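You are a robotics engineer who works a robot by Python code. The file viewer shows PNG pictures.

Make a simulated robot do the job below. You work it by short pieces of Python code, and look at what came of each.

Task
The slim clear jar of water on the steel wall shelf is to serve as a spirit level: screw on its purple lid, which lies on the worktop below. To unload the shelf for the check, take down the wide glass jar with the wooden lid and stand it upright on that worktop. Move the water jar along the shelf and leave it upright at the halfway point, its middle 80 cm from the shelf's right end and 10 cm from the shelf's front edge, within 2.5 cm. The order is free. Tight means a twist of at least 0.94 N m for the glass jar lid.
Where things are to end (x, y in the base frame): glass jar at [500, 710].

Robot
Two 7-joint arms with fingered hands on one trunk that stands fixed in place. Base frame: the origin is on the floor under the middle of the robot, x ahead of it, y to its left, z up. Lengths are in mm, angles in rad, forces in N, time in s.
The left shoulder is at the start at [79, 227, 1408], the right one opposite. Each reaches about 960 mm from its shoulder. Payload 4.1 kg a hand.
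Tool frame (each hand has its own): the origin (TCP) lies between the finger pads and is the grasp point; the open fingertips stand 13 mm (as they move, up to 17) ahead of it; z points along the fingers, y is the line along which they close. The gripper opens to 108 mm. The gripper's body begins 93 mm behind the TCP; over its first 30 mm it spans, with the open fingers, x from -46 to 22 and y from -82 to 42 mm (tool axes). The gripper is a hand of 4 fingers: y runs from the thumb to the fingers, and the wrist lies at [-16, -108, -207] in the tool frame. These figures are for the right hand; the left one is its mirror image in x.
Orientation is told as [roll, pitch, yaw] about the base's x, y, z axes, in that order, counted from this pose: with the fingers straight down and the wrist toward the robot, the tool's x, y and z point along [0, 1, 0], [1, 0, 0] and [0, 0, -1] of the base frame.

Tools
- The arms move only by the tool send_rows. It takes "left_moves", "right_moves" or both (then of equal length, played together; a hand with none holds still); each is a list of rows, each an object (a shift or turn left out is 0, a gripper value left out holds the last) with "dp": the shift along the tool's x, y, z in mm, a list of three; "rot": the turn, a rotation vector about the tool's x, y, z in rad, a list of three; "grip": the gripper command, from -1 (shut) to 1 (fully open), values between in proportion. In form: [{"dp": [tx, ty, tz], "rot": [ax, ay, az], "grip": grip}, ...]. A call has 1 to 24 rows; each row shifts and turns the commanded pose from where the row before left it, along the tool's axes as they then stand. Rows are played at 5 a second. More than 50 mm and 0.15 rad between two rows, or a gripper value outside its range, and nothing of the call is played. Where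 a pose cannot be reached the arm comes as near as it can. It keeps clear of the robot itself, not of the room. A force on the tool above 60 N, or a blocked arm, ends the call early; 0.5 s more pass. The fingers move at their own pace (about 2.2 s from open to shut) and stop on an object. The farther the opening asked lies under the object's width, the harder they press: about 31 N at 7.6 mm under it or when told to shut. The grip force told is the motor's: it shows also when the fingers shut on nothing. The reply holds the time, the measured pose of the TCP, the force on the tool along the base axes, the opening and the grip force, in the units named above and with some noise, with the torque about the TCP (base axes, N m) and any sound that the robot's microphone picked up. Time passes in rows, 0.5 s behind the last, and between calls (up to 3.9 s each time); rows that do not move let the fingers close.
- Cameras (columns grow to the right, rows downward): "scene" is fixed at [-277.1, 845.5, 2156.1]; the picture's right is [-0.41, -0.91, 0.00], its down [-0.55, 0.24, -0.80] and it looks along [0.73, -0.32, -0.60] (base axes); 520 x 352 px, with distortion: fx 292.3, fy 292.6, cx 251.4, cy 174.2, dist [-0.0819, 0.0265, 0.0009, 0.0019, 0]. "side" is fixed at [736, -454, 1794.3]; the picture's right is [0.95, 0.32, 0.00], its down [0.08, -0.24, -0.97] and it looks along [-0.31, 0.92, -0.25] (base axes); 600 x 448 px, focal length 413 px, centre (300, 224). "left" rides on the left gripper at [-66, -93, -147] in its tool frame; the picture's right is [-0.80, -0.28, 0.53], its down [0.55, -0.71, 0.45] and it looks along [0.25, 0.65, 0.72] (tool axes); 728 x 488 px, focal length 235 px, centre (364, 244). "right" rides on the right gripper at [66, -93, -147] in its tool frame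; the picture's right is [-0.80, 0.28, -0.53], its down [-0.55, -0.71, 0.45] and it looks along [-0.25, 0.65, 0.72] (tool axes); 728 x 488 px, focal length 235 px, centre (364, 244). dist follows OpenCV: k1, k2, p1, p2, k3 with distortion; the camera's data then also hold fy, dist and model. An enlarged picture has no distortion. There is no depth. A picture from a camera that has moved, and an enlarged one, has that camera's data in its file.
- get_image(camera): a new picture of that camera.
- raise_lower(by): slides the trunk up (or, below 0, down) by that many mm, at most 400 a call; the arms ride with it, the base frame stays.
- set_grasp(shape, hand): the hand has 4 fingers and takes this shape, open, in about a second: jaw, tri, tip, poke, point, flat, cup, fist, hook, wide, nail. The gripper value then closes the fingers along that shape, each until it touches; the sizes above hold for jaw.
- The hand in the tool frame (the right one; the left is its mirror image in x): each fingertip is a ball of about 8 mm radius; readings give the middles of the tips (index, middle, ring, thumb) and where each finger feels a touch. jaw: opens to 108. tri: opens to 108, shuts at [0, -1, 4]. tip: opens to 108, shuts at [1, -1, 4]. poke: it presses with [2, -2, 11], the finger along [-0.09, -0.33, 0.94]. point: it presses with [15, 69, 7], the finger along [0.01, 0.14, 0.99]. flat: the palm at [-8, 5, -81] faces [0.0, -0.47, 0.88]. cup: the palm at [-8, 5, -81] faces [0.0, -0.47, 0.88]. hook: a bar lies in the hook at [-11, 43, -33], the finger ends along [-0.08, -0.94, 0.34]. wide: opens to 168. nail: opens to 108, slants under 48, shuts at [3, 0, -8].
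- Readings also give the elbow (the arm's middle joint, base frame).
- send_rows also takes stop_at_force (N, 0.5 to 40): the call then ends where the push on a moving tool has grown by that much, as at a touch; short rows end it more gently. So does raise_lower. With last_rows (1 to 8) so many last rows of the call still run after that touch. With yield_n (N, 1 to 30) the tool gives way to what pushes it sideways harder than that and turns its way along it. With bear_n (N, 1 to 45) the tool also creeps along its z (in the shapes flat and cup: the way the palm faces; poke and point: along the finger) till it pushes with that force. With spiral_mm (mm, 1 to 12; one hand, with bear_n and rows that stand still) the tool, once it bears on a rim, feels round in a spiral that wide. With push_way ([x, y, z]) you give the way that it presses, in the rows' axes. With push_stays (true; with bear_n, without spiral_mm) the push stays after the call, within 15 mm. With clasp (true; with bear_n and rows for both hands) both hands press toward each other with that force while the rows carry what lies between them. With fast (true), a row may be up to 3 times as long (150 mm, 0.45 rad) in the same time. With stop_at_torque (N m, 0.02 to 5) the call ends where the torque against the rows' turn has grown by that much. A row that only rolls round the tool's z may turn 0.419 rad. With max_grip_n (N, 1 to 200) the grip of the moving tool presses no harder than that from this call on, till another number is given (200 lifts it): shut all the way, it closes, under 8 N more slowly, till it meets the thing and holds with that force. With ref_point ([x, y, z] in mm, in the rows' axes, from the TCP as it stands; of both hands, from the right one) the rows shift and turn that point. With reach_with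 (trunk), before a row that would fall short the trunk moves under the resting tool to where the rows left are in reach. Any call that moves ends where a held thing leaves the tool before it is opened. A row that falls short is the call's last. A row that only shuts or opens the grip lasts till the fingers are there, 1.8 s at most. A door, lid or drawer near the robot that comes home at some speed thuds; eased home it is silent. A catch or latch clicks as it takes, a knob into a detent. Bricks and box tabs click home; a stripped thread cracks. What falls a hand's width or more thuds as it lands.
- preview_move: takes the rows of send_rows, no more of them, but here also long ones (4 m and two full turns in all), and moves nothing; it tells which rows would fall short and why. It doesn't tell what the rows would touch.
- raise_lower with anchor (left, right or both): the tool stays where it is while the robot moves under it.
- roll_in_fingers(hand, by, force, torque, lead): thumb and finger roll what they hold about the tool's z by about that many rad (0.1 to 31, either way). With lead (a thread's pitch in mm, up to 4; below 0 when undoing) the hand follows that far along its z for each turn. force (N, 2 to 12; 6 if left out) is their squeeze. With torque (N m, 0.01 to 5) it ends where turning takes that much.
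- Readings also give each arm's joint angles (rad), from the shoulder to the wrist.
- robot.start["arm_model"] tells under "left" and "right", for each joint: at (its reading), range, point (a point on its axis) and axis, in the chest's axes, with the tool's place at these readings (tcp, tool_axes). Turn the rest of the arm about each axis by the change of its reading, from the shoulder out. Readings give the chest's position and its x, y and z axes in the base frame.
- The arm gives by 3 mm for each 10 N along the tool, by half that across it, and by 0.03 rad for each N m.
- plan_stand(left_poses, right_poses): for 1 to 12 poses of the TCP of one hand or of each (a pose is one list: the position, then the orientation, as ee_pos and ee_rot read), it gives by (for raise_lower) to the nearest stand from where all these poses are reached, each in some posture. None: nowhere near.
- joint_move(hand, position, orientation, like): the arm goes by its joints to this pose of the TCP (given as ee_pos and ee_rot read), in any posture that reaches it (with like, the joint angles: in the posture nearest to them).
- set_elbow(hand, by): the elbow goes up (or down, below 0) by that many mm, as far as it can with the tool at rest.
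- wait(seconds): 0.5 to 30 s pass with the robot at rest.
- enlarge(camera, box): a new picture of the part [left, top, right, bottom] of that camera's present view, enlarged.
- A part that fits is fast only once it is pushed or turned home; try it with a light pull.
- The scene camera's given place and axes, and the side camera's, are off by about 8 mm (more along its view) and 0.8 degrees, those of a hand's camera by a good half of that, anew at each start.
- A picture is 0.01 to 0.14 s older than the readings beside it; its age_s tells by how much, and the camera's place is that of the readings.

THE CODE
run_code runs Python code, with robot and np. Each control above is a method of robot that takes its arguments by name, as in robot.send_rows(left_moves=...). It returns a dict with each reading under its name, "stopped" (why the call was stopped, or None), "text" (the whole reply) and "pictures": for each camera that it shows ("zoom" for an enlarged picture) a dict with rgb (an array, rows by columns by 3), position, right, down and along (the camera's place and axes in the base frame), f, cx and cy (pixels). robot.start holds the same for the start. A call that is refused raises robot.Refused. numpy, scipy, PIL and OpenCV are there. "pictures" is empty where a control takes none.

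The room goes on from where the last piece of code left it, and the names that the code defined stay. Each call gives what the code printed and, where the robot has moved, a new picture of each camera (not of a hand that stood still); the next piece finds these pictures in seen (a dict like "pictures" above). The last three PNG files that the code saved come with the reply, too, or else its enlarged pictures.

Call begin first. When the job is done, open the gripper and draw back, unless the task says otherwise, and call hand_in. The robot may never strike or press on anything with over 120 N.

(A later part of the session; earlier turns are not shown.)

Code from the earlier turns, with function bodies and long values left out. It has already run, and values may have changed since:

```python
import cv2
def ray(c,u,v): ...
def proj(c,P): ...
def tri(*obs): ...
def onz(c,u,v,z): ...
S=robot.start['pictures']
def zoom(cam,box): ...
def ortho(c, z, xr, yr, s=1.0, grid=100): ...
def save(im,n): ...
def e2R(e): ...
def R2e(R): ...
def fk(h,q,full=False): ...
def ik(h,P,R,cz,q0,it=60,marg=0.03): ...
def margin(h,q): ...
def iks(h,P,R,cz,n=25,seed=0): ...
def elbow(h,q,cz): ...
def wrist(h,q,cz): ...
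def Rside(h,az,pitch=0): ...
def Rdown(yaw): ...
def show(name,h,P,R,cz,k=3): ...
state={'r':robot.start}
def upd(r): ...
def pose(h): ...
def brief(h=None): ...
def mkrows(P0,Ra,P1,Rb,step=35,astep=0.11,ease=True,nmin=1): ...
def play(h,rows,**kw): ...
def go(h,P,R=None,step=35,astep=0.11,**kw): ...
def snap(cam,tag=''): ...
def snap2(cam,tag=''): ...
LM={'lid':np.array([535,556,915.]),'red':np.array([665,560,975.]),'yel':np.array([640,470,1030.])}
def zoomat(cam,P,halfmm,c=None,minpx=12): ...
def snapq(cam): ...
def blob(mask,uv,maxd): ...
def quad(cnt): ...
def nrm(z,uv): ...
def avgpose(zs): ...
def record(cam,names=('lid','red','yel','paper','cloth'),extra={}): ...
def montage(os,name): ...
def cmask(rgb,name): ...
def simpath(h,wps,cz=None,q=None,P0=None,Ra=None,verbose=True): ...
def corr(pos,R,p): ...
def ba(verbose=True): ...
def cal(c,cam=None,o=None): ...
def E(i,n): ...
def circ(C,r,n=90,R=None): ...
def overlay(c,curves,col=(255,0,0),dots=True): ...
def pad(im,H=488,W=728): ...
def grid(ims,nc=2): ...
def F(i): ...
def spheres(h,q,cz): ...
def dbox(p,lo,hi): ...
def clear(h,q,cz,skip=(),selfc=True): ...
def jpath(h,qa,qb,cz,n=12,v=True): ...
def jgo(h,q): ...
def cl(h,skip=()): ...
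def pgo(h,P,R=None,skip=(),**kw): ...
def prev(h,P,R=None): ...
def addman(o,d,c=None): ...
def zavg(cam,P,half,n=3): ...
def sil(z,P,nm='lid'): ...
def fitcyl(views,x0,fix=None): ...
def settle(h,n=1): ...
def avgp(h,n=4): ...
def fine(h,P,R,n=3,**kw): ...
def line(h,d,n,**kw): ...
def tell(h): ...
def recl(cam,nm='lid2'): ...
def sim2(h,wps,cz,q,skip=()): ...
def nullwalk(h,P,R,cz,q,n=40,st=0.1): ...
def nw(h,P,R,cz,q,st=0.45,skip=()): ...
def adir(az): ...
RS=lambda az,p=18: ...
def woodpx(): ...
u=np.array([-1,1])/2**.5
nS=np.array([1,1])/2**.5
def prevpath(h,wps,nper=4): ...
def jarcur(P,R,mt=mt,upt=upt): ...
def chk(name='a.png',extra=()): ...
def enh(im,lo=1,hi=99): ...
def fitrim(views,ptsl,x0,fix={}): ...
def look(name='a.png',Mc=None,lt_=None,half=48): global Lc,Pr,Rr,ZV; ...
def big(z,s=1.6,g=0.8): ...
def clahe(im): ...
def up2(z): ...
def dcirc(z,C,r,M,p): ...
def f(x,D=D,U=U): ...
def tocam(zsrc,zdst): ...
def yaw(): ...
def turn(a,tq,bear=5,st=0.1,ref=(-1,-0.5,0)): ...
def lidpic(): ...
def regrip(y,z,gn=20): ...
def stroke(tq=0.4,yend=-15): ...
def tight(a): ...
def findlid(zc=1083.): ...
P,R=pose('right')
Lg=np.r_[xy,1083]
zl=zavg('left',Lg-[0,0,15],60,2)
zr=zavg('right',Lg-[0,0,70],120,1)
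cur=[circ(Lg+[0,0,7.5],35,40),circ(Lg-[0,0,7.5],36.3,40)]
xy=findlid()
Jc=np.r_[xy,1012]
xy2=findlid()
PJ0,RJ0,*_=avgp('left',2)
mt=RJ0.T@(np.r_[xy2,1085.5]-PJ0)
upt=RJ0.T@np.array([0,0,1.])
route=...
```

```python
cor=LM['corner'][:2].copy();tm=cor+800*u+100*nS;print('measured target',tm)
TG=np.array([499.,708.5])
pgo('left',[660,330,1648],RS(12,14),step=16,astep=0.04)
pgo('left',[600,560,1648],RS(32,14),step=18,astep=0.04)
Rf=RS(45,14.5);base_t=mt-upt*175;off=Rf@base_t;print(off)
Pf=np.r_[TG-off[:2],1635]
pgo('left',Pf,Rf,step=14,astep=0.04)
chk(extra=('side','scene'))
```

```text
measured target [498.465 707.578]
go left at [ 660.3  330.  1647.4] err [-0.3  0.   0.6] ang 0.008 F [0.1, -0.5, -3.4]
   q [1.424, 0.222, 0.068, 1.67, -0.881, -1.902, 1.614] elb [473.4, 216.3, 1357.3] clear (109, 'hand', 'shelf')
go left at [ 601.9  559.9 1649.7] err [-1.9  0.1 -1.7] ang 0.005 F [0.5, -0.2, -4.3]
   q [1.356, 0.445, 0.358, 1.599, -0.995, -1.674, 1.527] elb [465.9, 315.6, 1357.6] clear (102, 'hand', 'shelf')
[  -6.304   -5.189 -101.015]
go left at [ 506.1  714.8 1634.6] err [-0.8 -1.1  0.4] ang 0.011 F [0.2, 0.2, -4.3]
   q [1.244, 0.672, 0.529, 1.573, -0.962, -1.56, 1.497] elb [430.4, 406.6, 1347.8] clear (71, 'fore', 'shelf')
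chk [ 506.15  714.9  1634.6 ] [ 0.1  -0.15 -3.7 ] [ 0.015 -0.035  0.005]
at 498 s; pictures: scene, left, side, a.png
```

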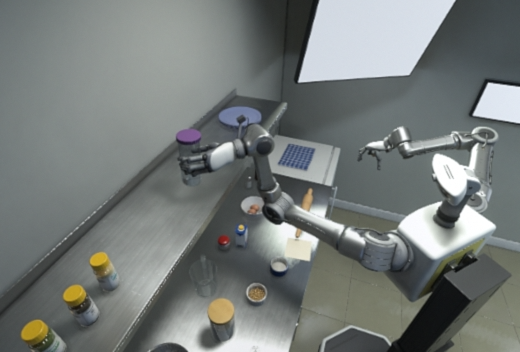

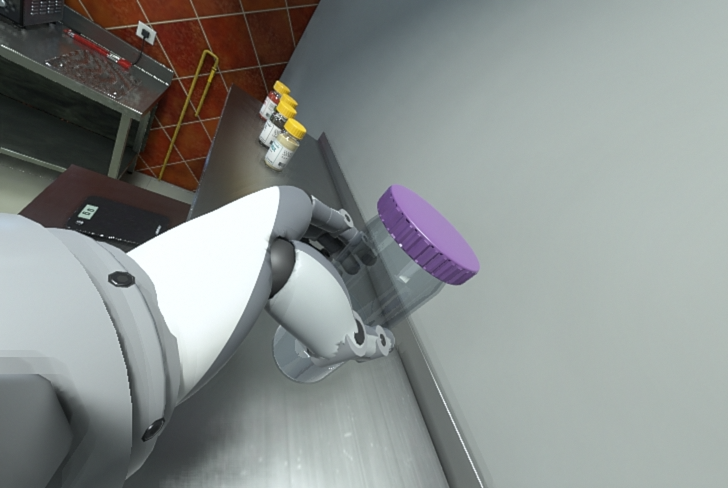

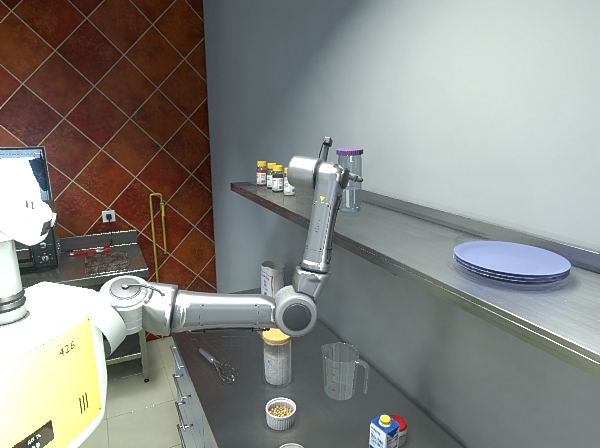

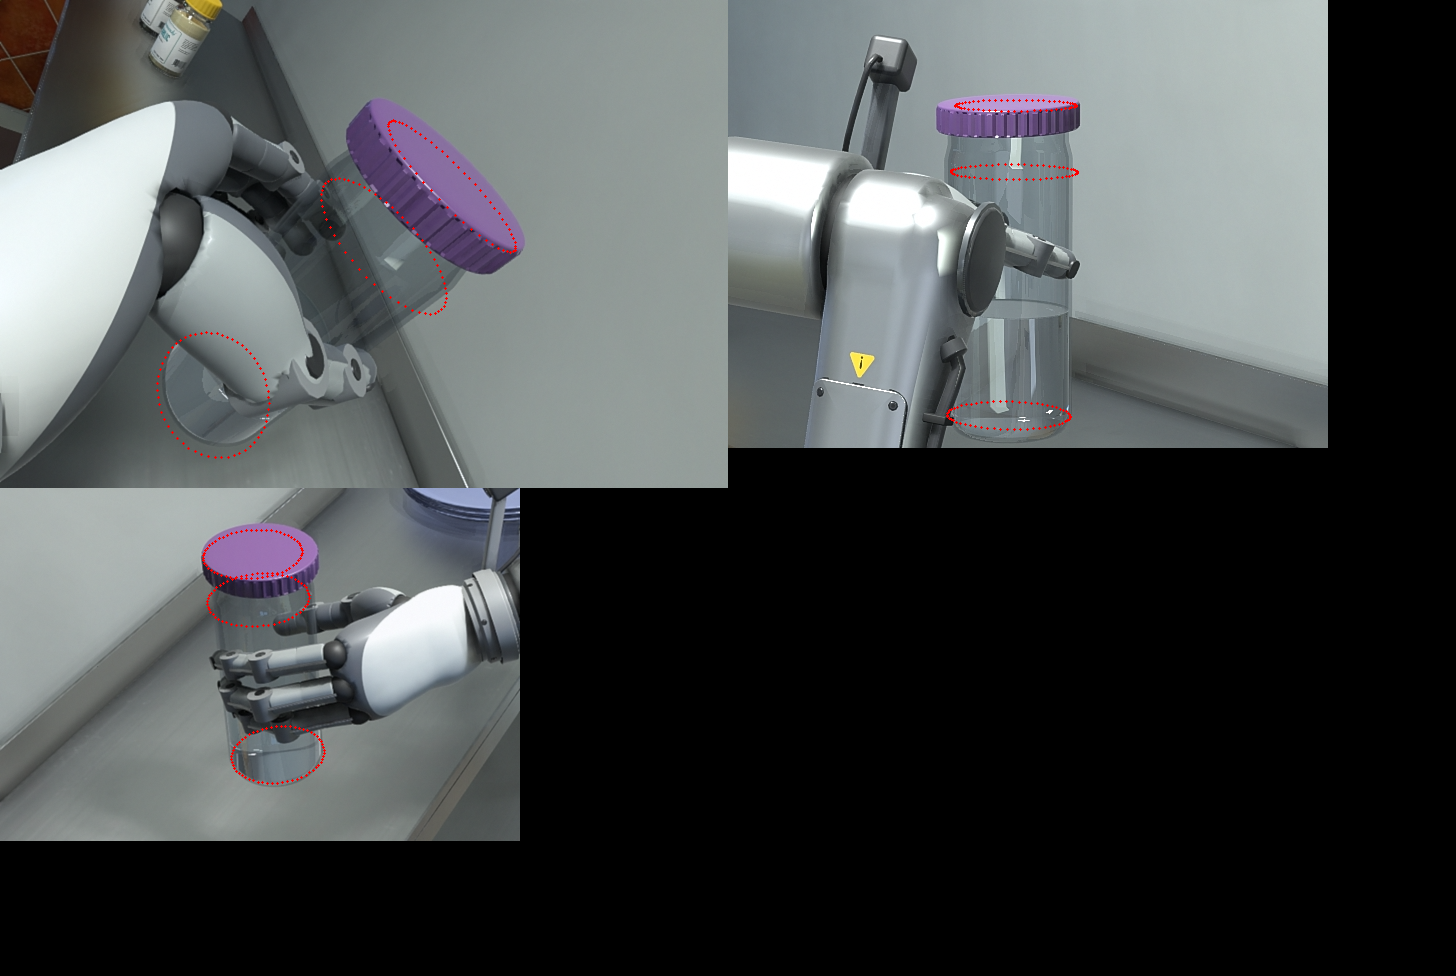

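```python
line('left',[-1.2,-1.2,-12],4)
r=line('left',[0,0,-16],16,stop_at_force=3.0);tell('left')
for i in range(5):
    Fm,Tm=avgp('left',1)[2:4];print(Fm,Tm,pose('left')[0])
    if Fm[2]>-1: break
    line('left',[0,0,-0.6],1)
upd(robot.send_rows(left_moves=[{'grip':-1},{},{}],max_grip_n=4));tell('left')
for g in (0.2,0.3,0.45,0.7,1.0):
    upd(robot.send_rows(left_moves=[{'grip':g},{}]));r=state['r'];print(g,r['left_gripper_width'],r['left_grip_force'],r['left_wrist_force'],r.get('left_touch'))
```

```text
STOPPED stopped in row 13 (left hand): the force on the tool changed by as much as was asked; the commanded pose now lies on the row's line, as far along as the tool got
left pos [503.4, 712.8, 1612.2] rot [-1.322, -0.003, 2.349] F [0.8, 1.7, -2.8] T [-0.05, 0.02, -0.02] w 49.3 gf 31.0 
   tips [[-10.8, 34.7, 4.2], [8.9, 35.8, 4.3], [27.1, 37.9, -0.7], [4.2, -37.2, 1.9]] touch [[-8.4, 28.9, 3.6], [9.5, 30.7, 3.7], [28.0, 32.9, 1.6], [4.1, -31.8, 1.8]] ["left joints allow a turn about the tool's z of: [5.76, -2.269]"] stopped in row 13 (left hand): the force on the tool changed by as much as was asked; the commanded pose now lies on the row's line, as far along as the tool got
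[-0.3  0.7 -2.8] [-0.03  0.    0.02] [ 503.2  712.7 1612.3]
[-0.7  0.7 -0.5] [-0.06 -0.03 -0.01] [ 503.   713.3 1612. ]
left pos [503.4, 712.9, 1612.8] rot [-1.322, -0.003, 2.349] F [0.7, 0.3, -0.4] T [-0.01, 0.01, 0.06] w 56.1 gf 4.8 
   tips [[-9.2, 35.0, 5.3], [9.4, 37.1, 4.3], [27.1, 37.9, -0.7], [3.1, -37.7, 3.0]] touch [[-8.9, 28.3, 3.4], [9.9, 31.2, 3.1], [26.7, 31.8, 0.9], [4.6, -31.4, 0.4]] ["left joints allow a turn about the tool's z of: [5.76, -2.269]"] None
0.2 65.1 0.2 [0.5, -0.1, 0.6] None
0.3 69.1 0.1 [0.7, 0.3, 0.3] None
0.45 77.8 0.0 [-0.5, 0.3, 0.4] None
0.7 92.2 0.1 [-0.4, 0.2, -0.2] None
1.0 103.1 0.0 [0.2, 0.4, -0.3] None
at 516 s; pictures: scene, left, side
```

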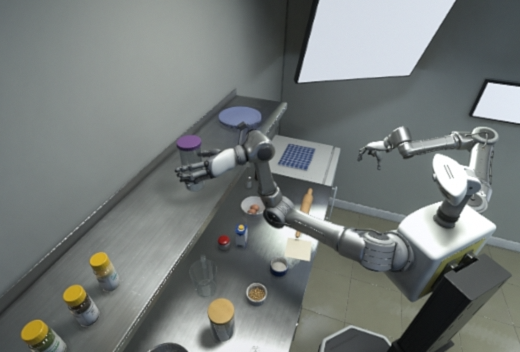

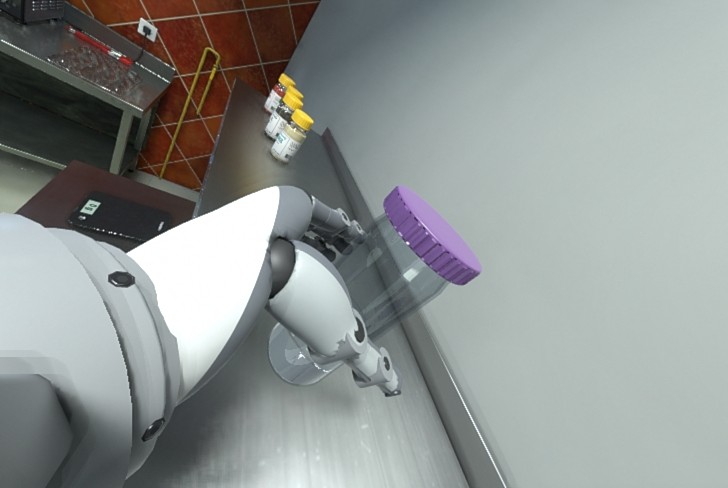

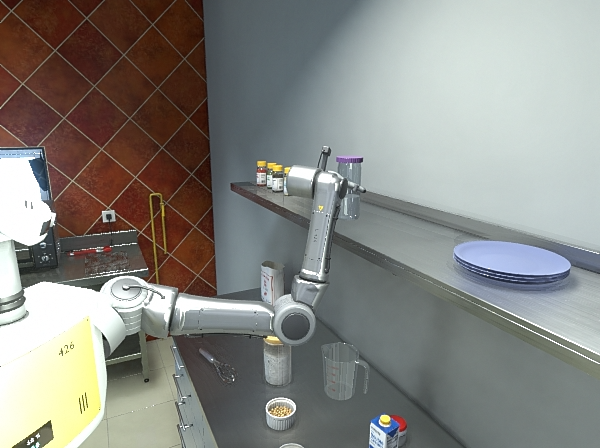

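```python
P,R=pose('left')
pgo('left',P-adir(45)*70+[0,0,10],R,step=12)
pgo('left',P-adir(45)*140+[0,0,50],R,step=20)
zl=zavg('left',[499,708,1683],60,3);V=[(zl,sil(zl,[499,708,1683]))]
pgo('left',[330,600,1700],RS(50,14),step=25,astep=0.06)
for cam in ('left','side','scene'):
    z=zavg(cam,[499,708,1683],60,2);V.append((z,sil(z,[499,708,1683])))
V=[v for v in V if v[1] is not None];print(len(V))
x,e=fitcyl(V,[499,708,1683,36.3,14]);print('lid',x,e)
print('from right end',(x[:2]-cor)@u,'from front edge',(x[:2]-cor)@nS,'off given',x[:2]-[500,710])
cur=[circ(x[:3],36.3,40),circ([x[0],x[1],1518],33.3,40),np.array([[*(cor+u*t),1510] for t in range(400,1200,8)])]
ims=[overlay(zavg(cam,[499,708,1600],130,1),cur) for cam in ('left','side','scene')]
save(grid(ims),'a.png')
```

```text
go left at [ 453.8  663.7 1624.4] err [-0.3  0.8 -2.4] ang 0.000 F [-0.5, -0.9, -0.3]
   q [1.229, 0.616, 0.517, 1.813, -1.014, -1.681, 1.337] elb [438.5, 390.8, 1334.1] clear (78, 'hand', 'shelf')
go left at [ 405.1  615.8 1660. ] err [-1.1 -0.8  2. ] ang 0.000 F [0.0, 0.1, 0.7]
   q [1.424, 0.56, 0.504, 1.883, -1.164, -1.707, 1.115] elb [457.5, 349.4, 1391.2] clear (113, 'elb', 'shelf')
go left at [ 328.9  599.1 1702. ] err [ 1.1  0.9 -2. ] ang 0.006 F [0.0, -0.1, 0.1]
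   q [1.595, 0.606, 0.476, 1.883, -1.304, -1.702, 0.955] elb [454.1, 345.9, 1459.5] clear (107, 'elb', 'shelf')
4
lid [ 496.542  708.203 1681.83    36.918   13.071] 1.0455763347066938
from right end 801.8022566755141 from front edge 99.0819139928152 off given [-3.458 -1.797]
at 521 s; pictures: scene, left, side, a.png
```

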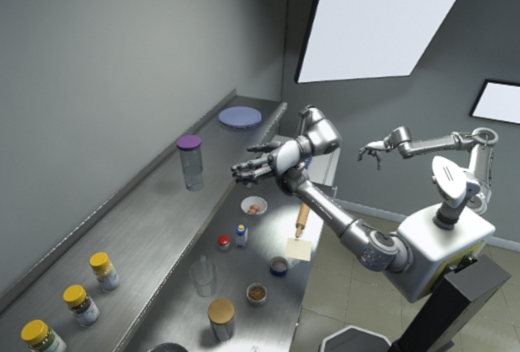

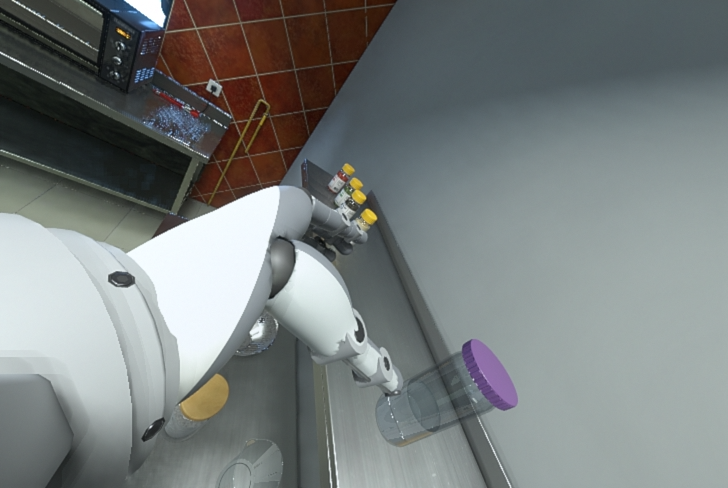

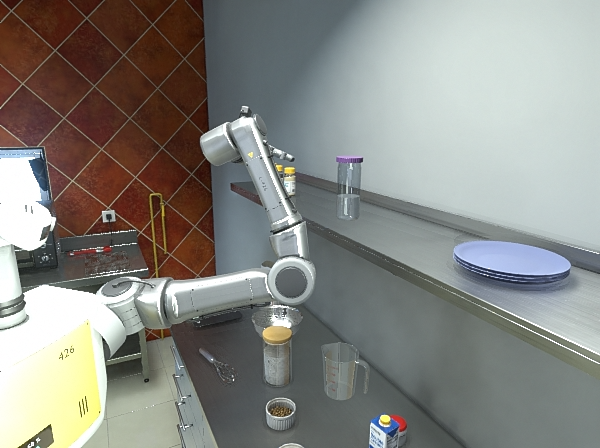

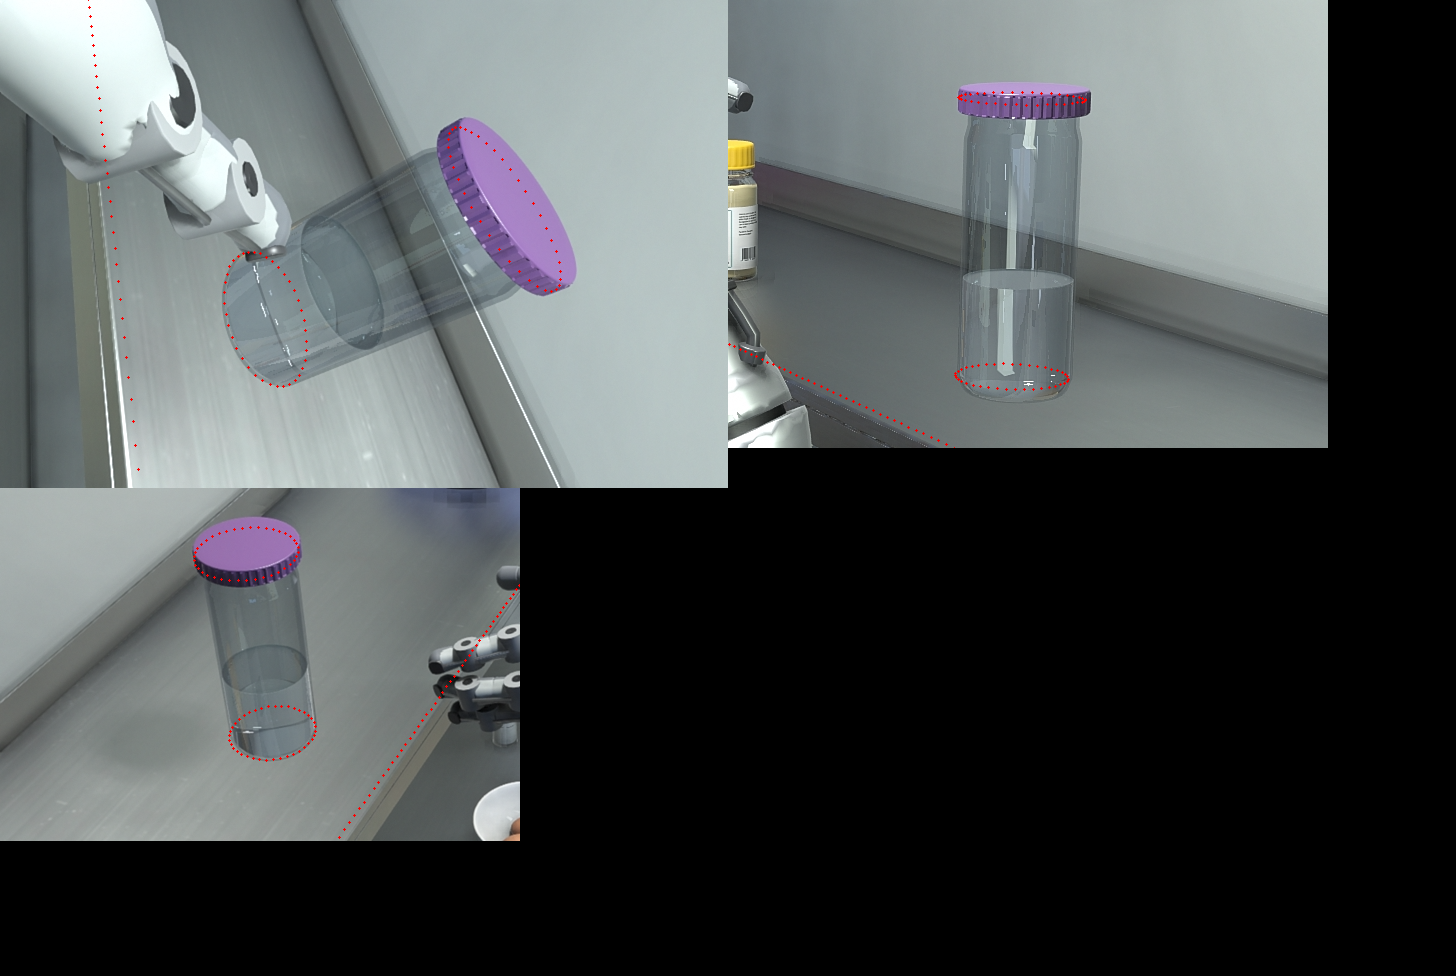

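```python
upd(robot.send_rows(right_moves=[{'grip':1},{}],left_moves=[{'grip':1},{}]))
pgo('left',[230,620,1760],RS(60,10),step=25,astep=0.06)
upd(robot.wait(seconds=3));brief()
def up(im,s=1.4): return cv2.resize(np.ascontiguousarray(im),None,fx=s,fy=s,interpolation=cv2.INTER_CUBIC)
sc=snapq('scene')['rgb'];sd=snapq('side')['rgb']
save(grid([up(S['scene']['rgb']),up(sc),up(S['side']['rgb'],1.2),up(sd,1.2)]),'a.png')
save(grid([zavg('side',[269,720,1000],150,1)['rgb'],zavg('scene',[600,350,930],330,1)['rgb']]),'b.png')
```

```text
go left at [ 230.5  618.6 1758.9] err [-0.5  1.4  1.1] ang 0.003 F [0.2, -0.1, 0.0]
   q [1.728, 0.761, 0.435, 1.819, -1.346, -1.614, 0.913] elb [419.6, 382.2, 1522.1] clear (104, 'elb', 'shelf')
left pos [230.7, 618.5, 1758.8] rot [-1.396, 0.001, 2.618] F [0.3, 0.1, 0.4] T [0.02, -0.03, 0.02] w 103.1 gf 0.1 q [1.726, 0.761, 0.435, 1.819, -1.346, -1.614, 0.913] elb [419.6, 382.2, 1522.1]
right pos [600.0, -220.1, 1280.6] rot [-0.006, -0.004, 0.26] F [0.7, 0.6, -0.3] T [0.02, 0.03, 0.0] w 104.0 gf 0.0 q [1.665, 1.41, -1.491, 2.29, 1.225, -1.047, 1.138] elb [288.1, -538.7, 1505.1]
  t 527.2 chest [4.6, 0.5, 1363.9] stopped None
at 527 s; pictures: scene, right, left, side, a.png, b.png
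```

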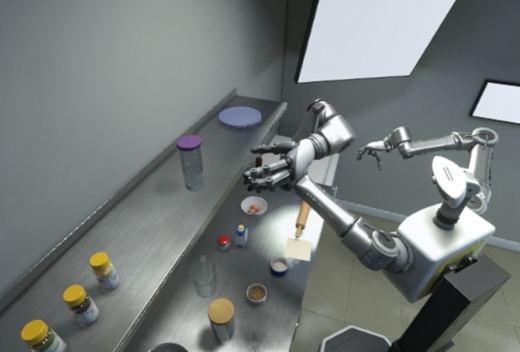

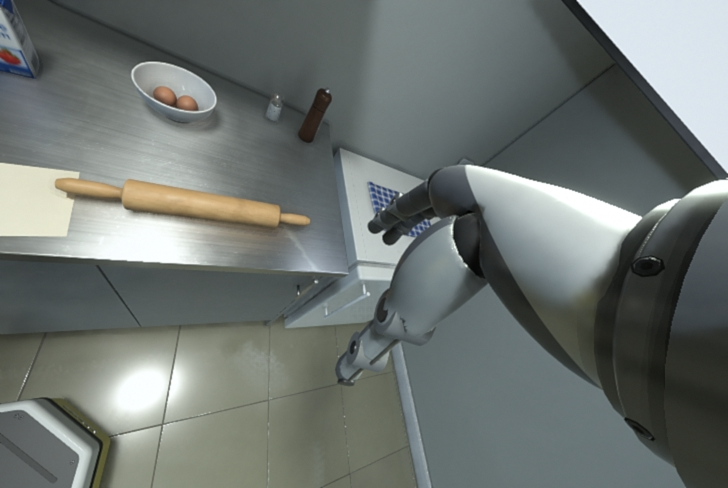

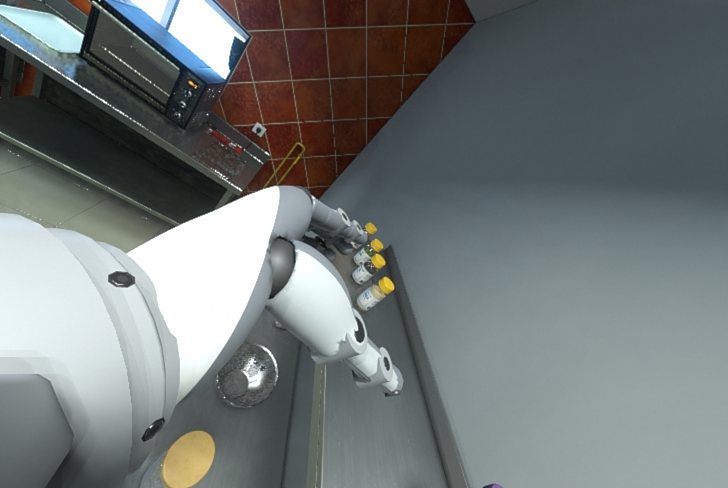

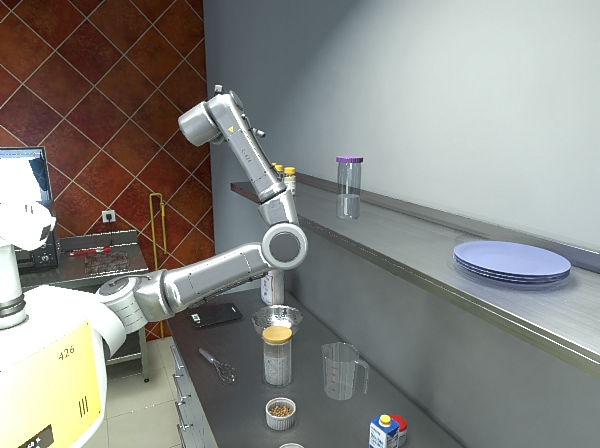

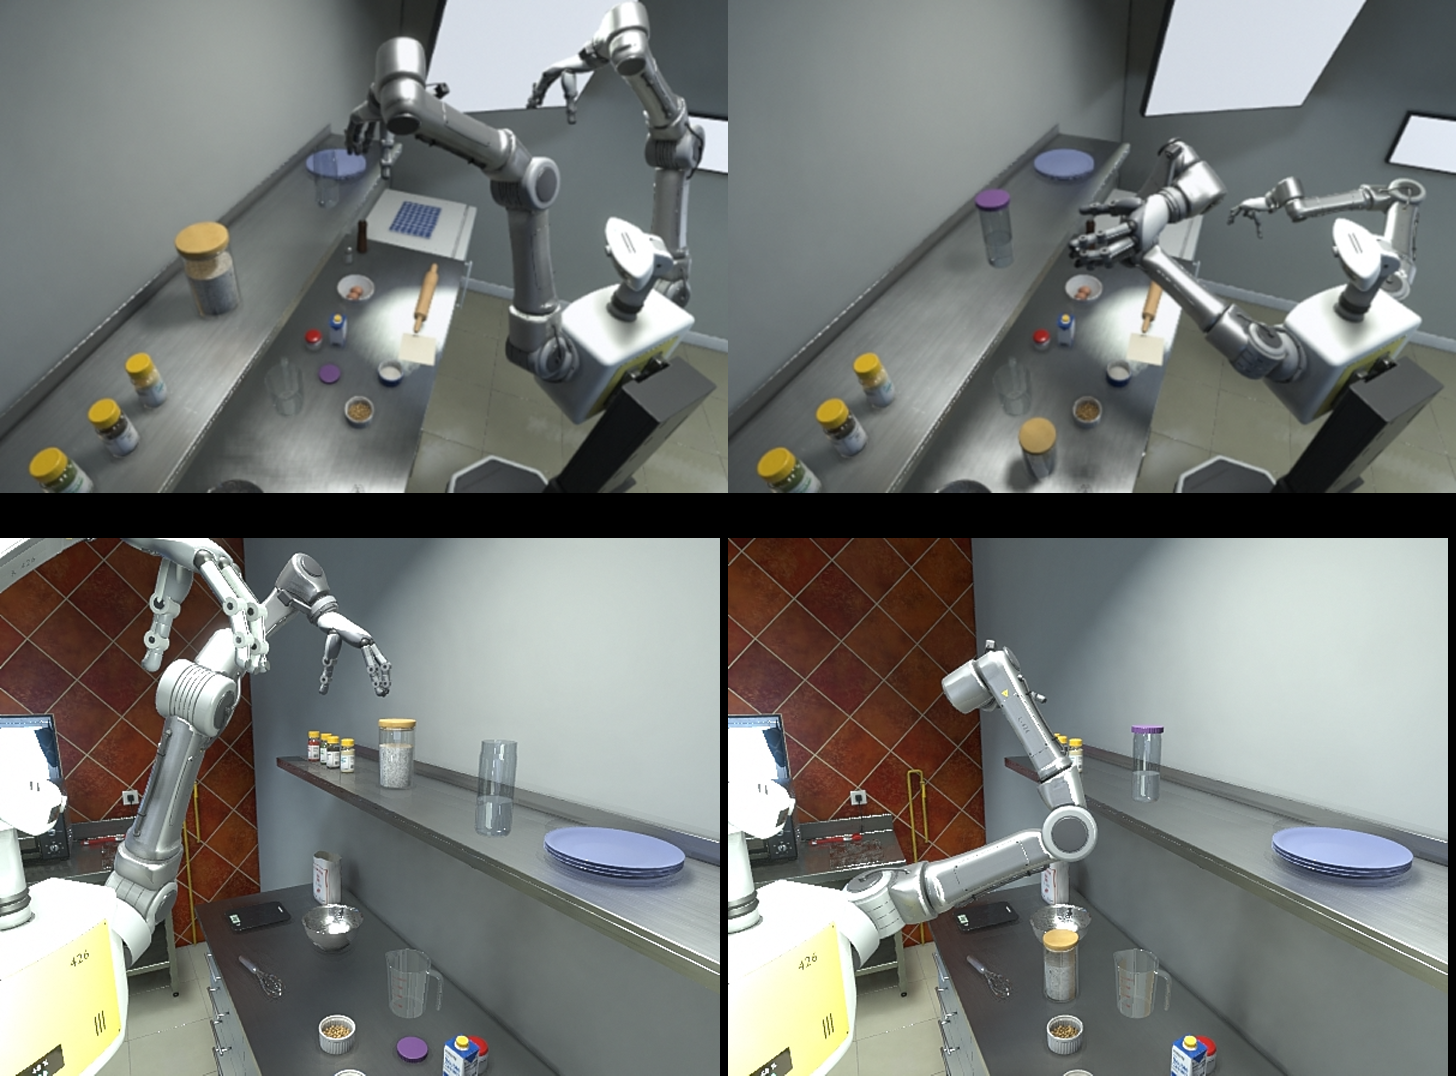

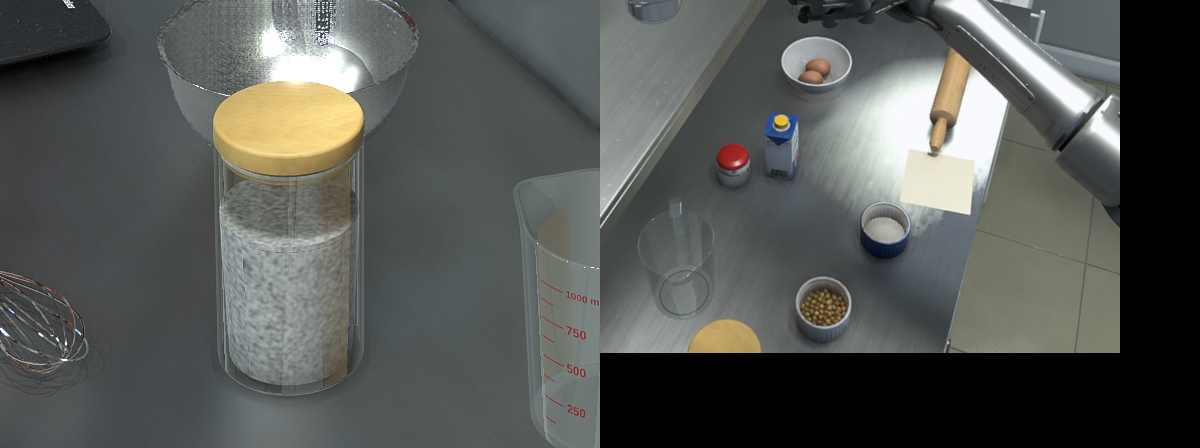

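Request:
hand_in()

```text
Handed in.
```

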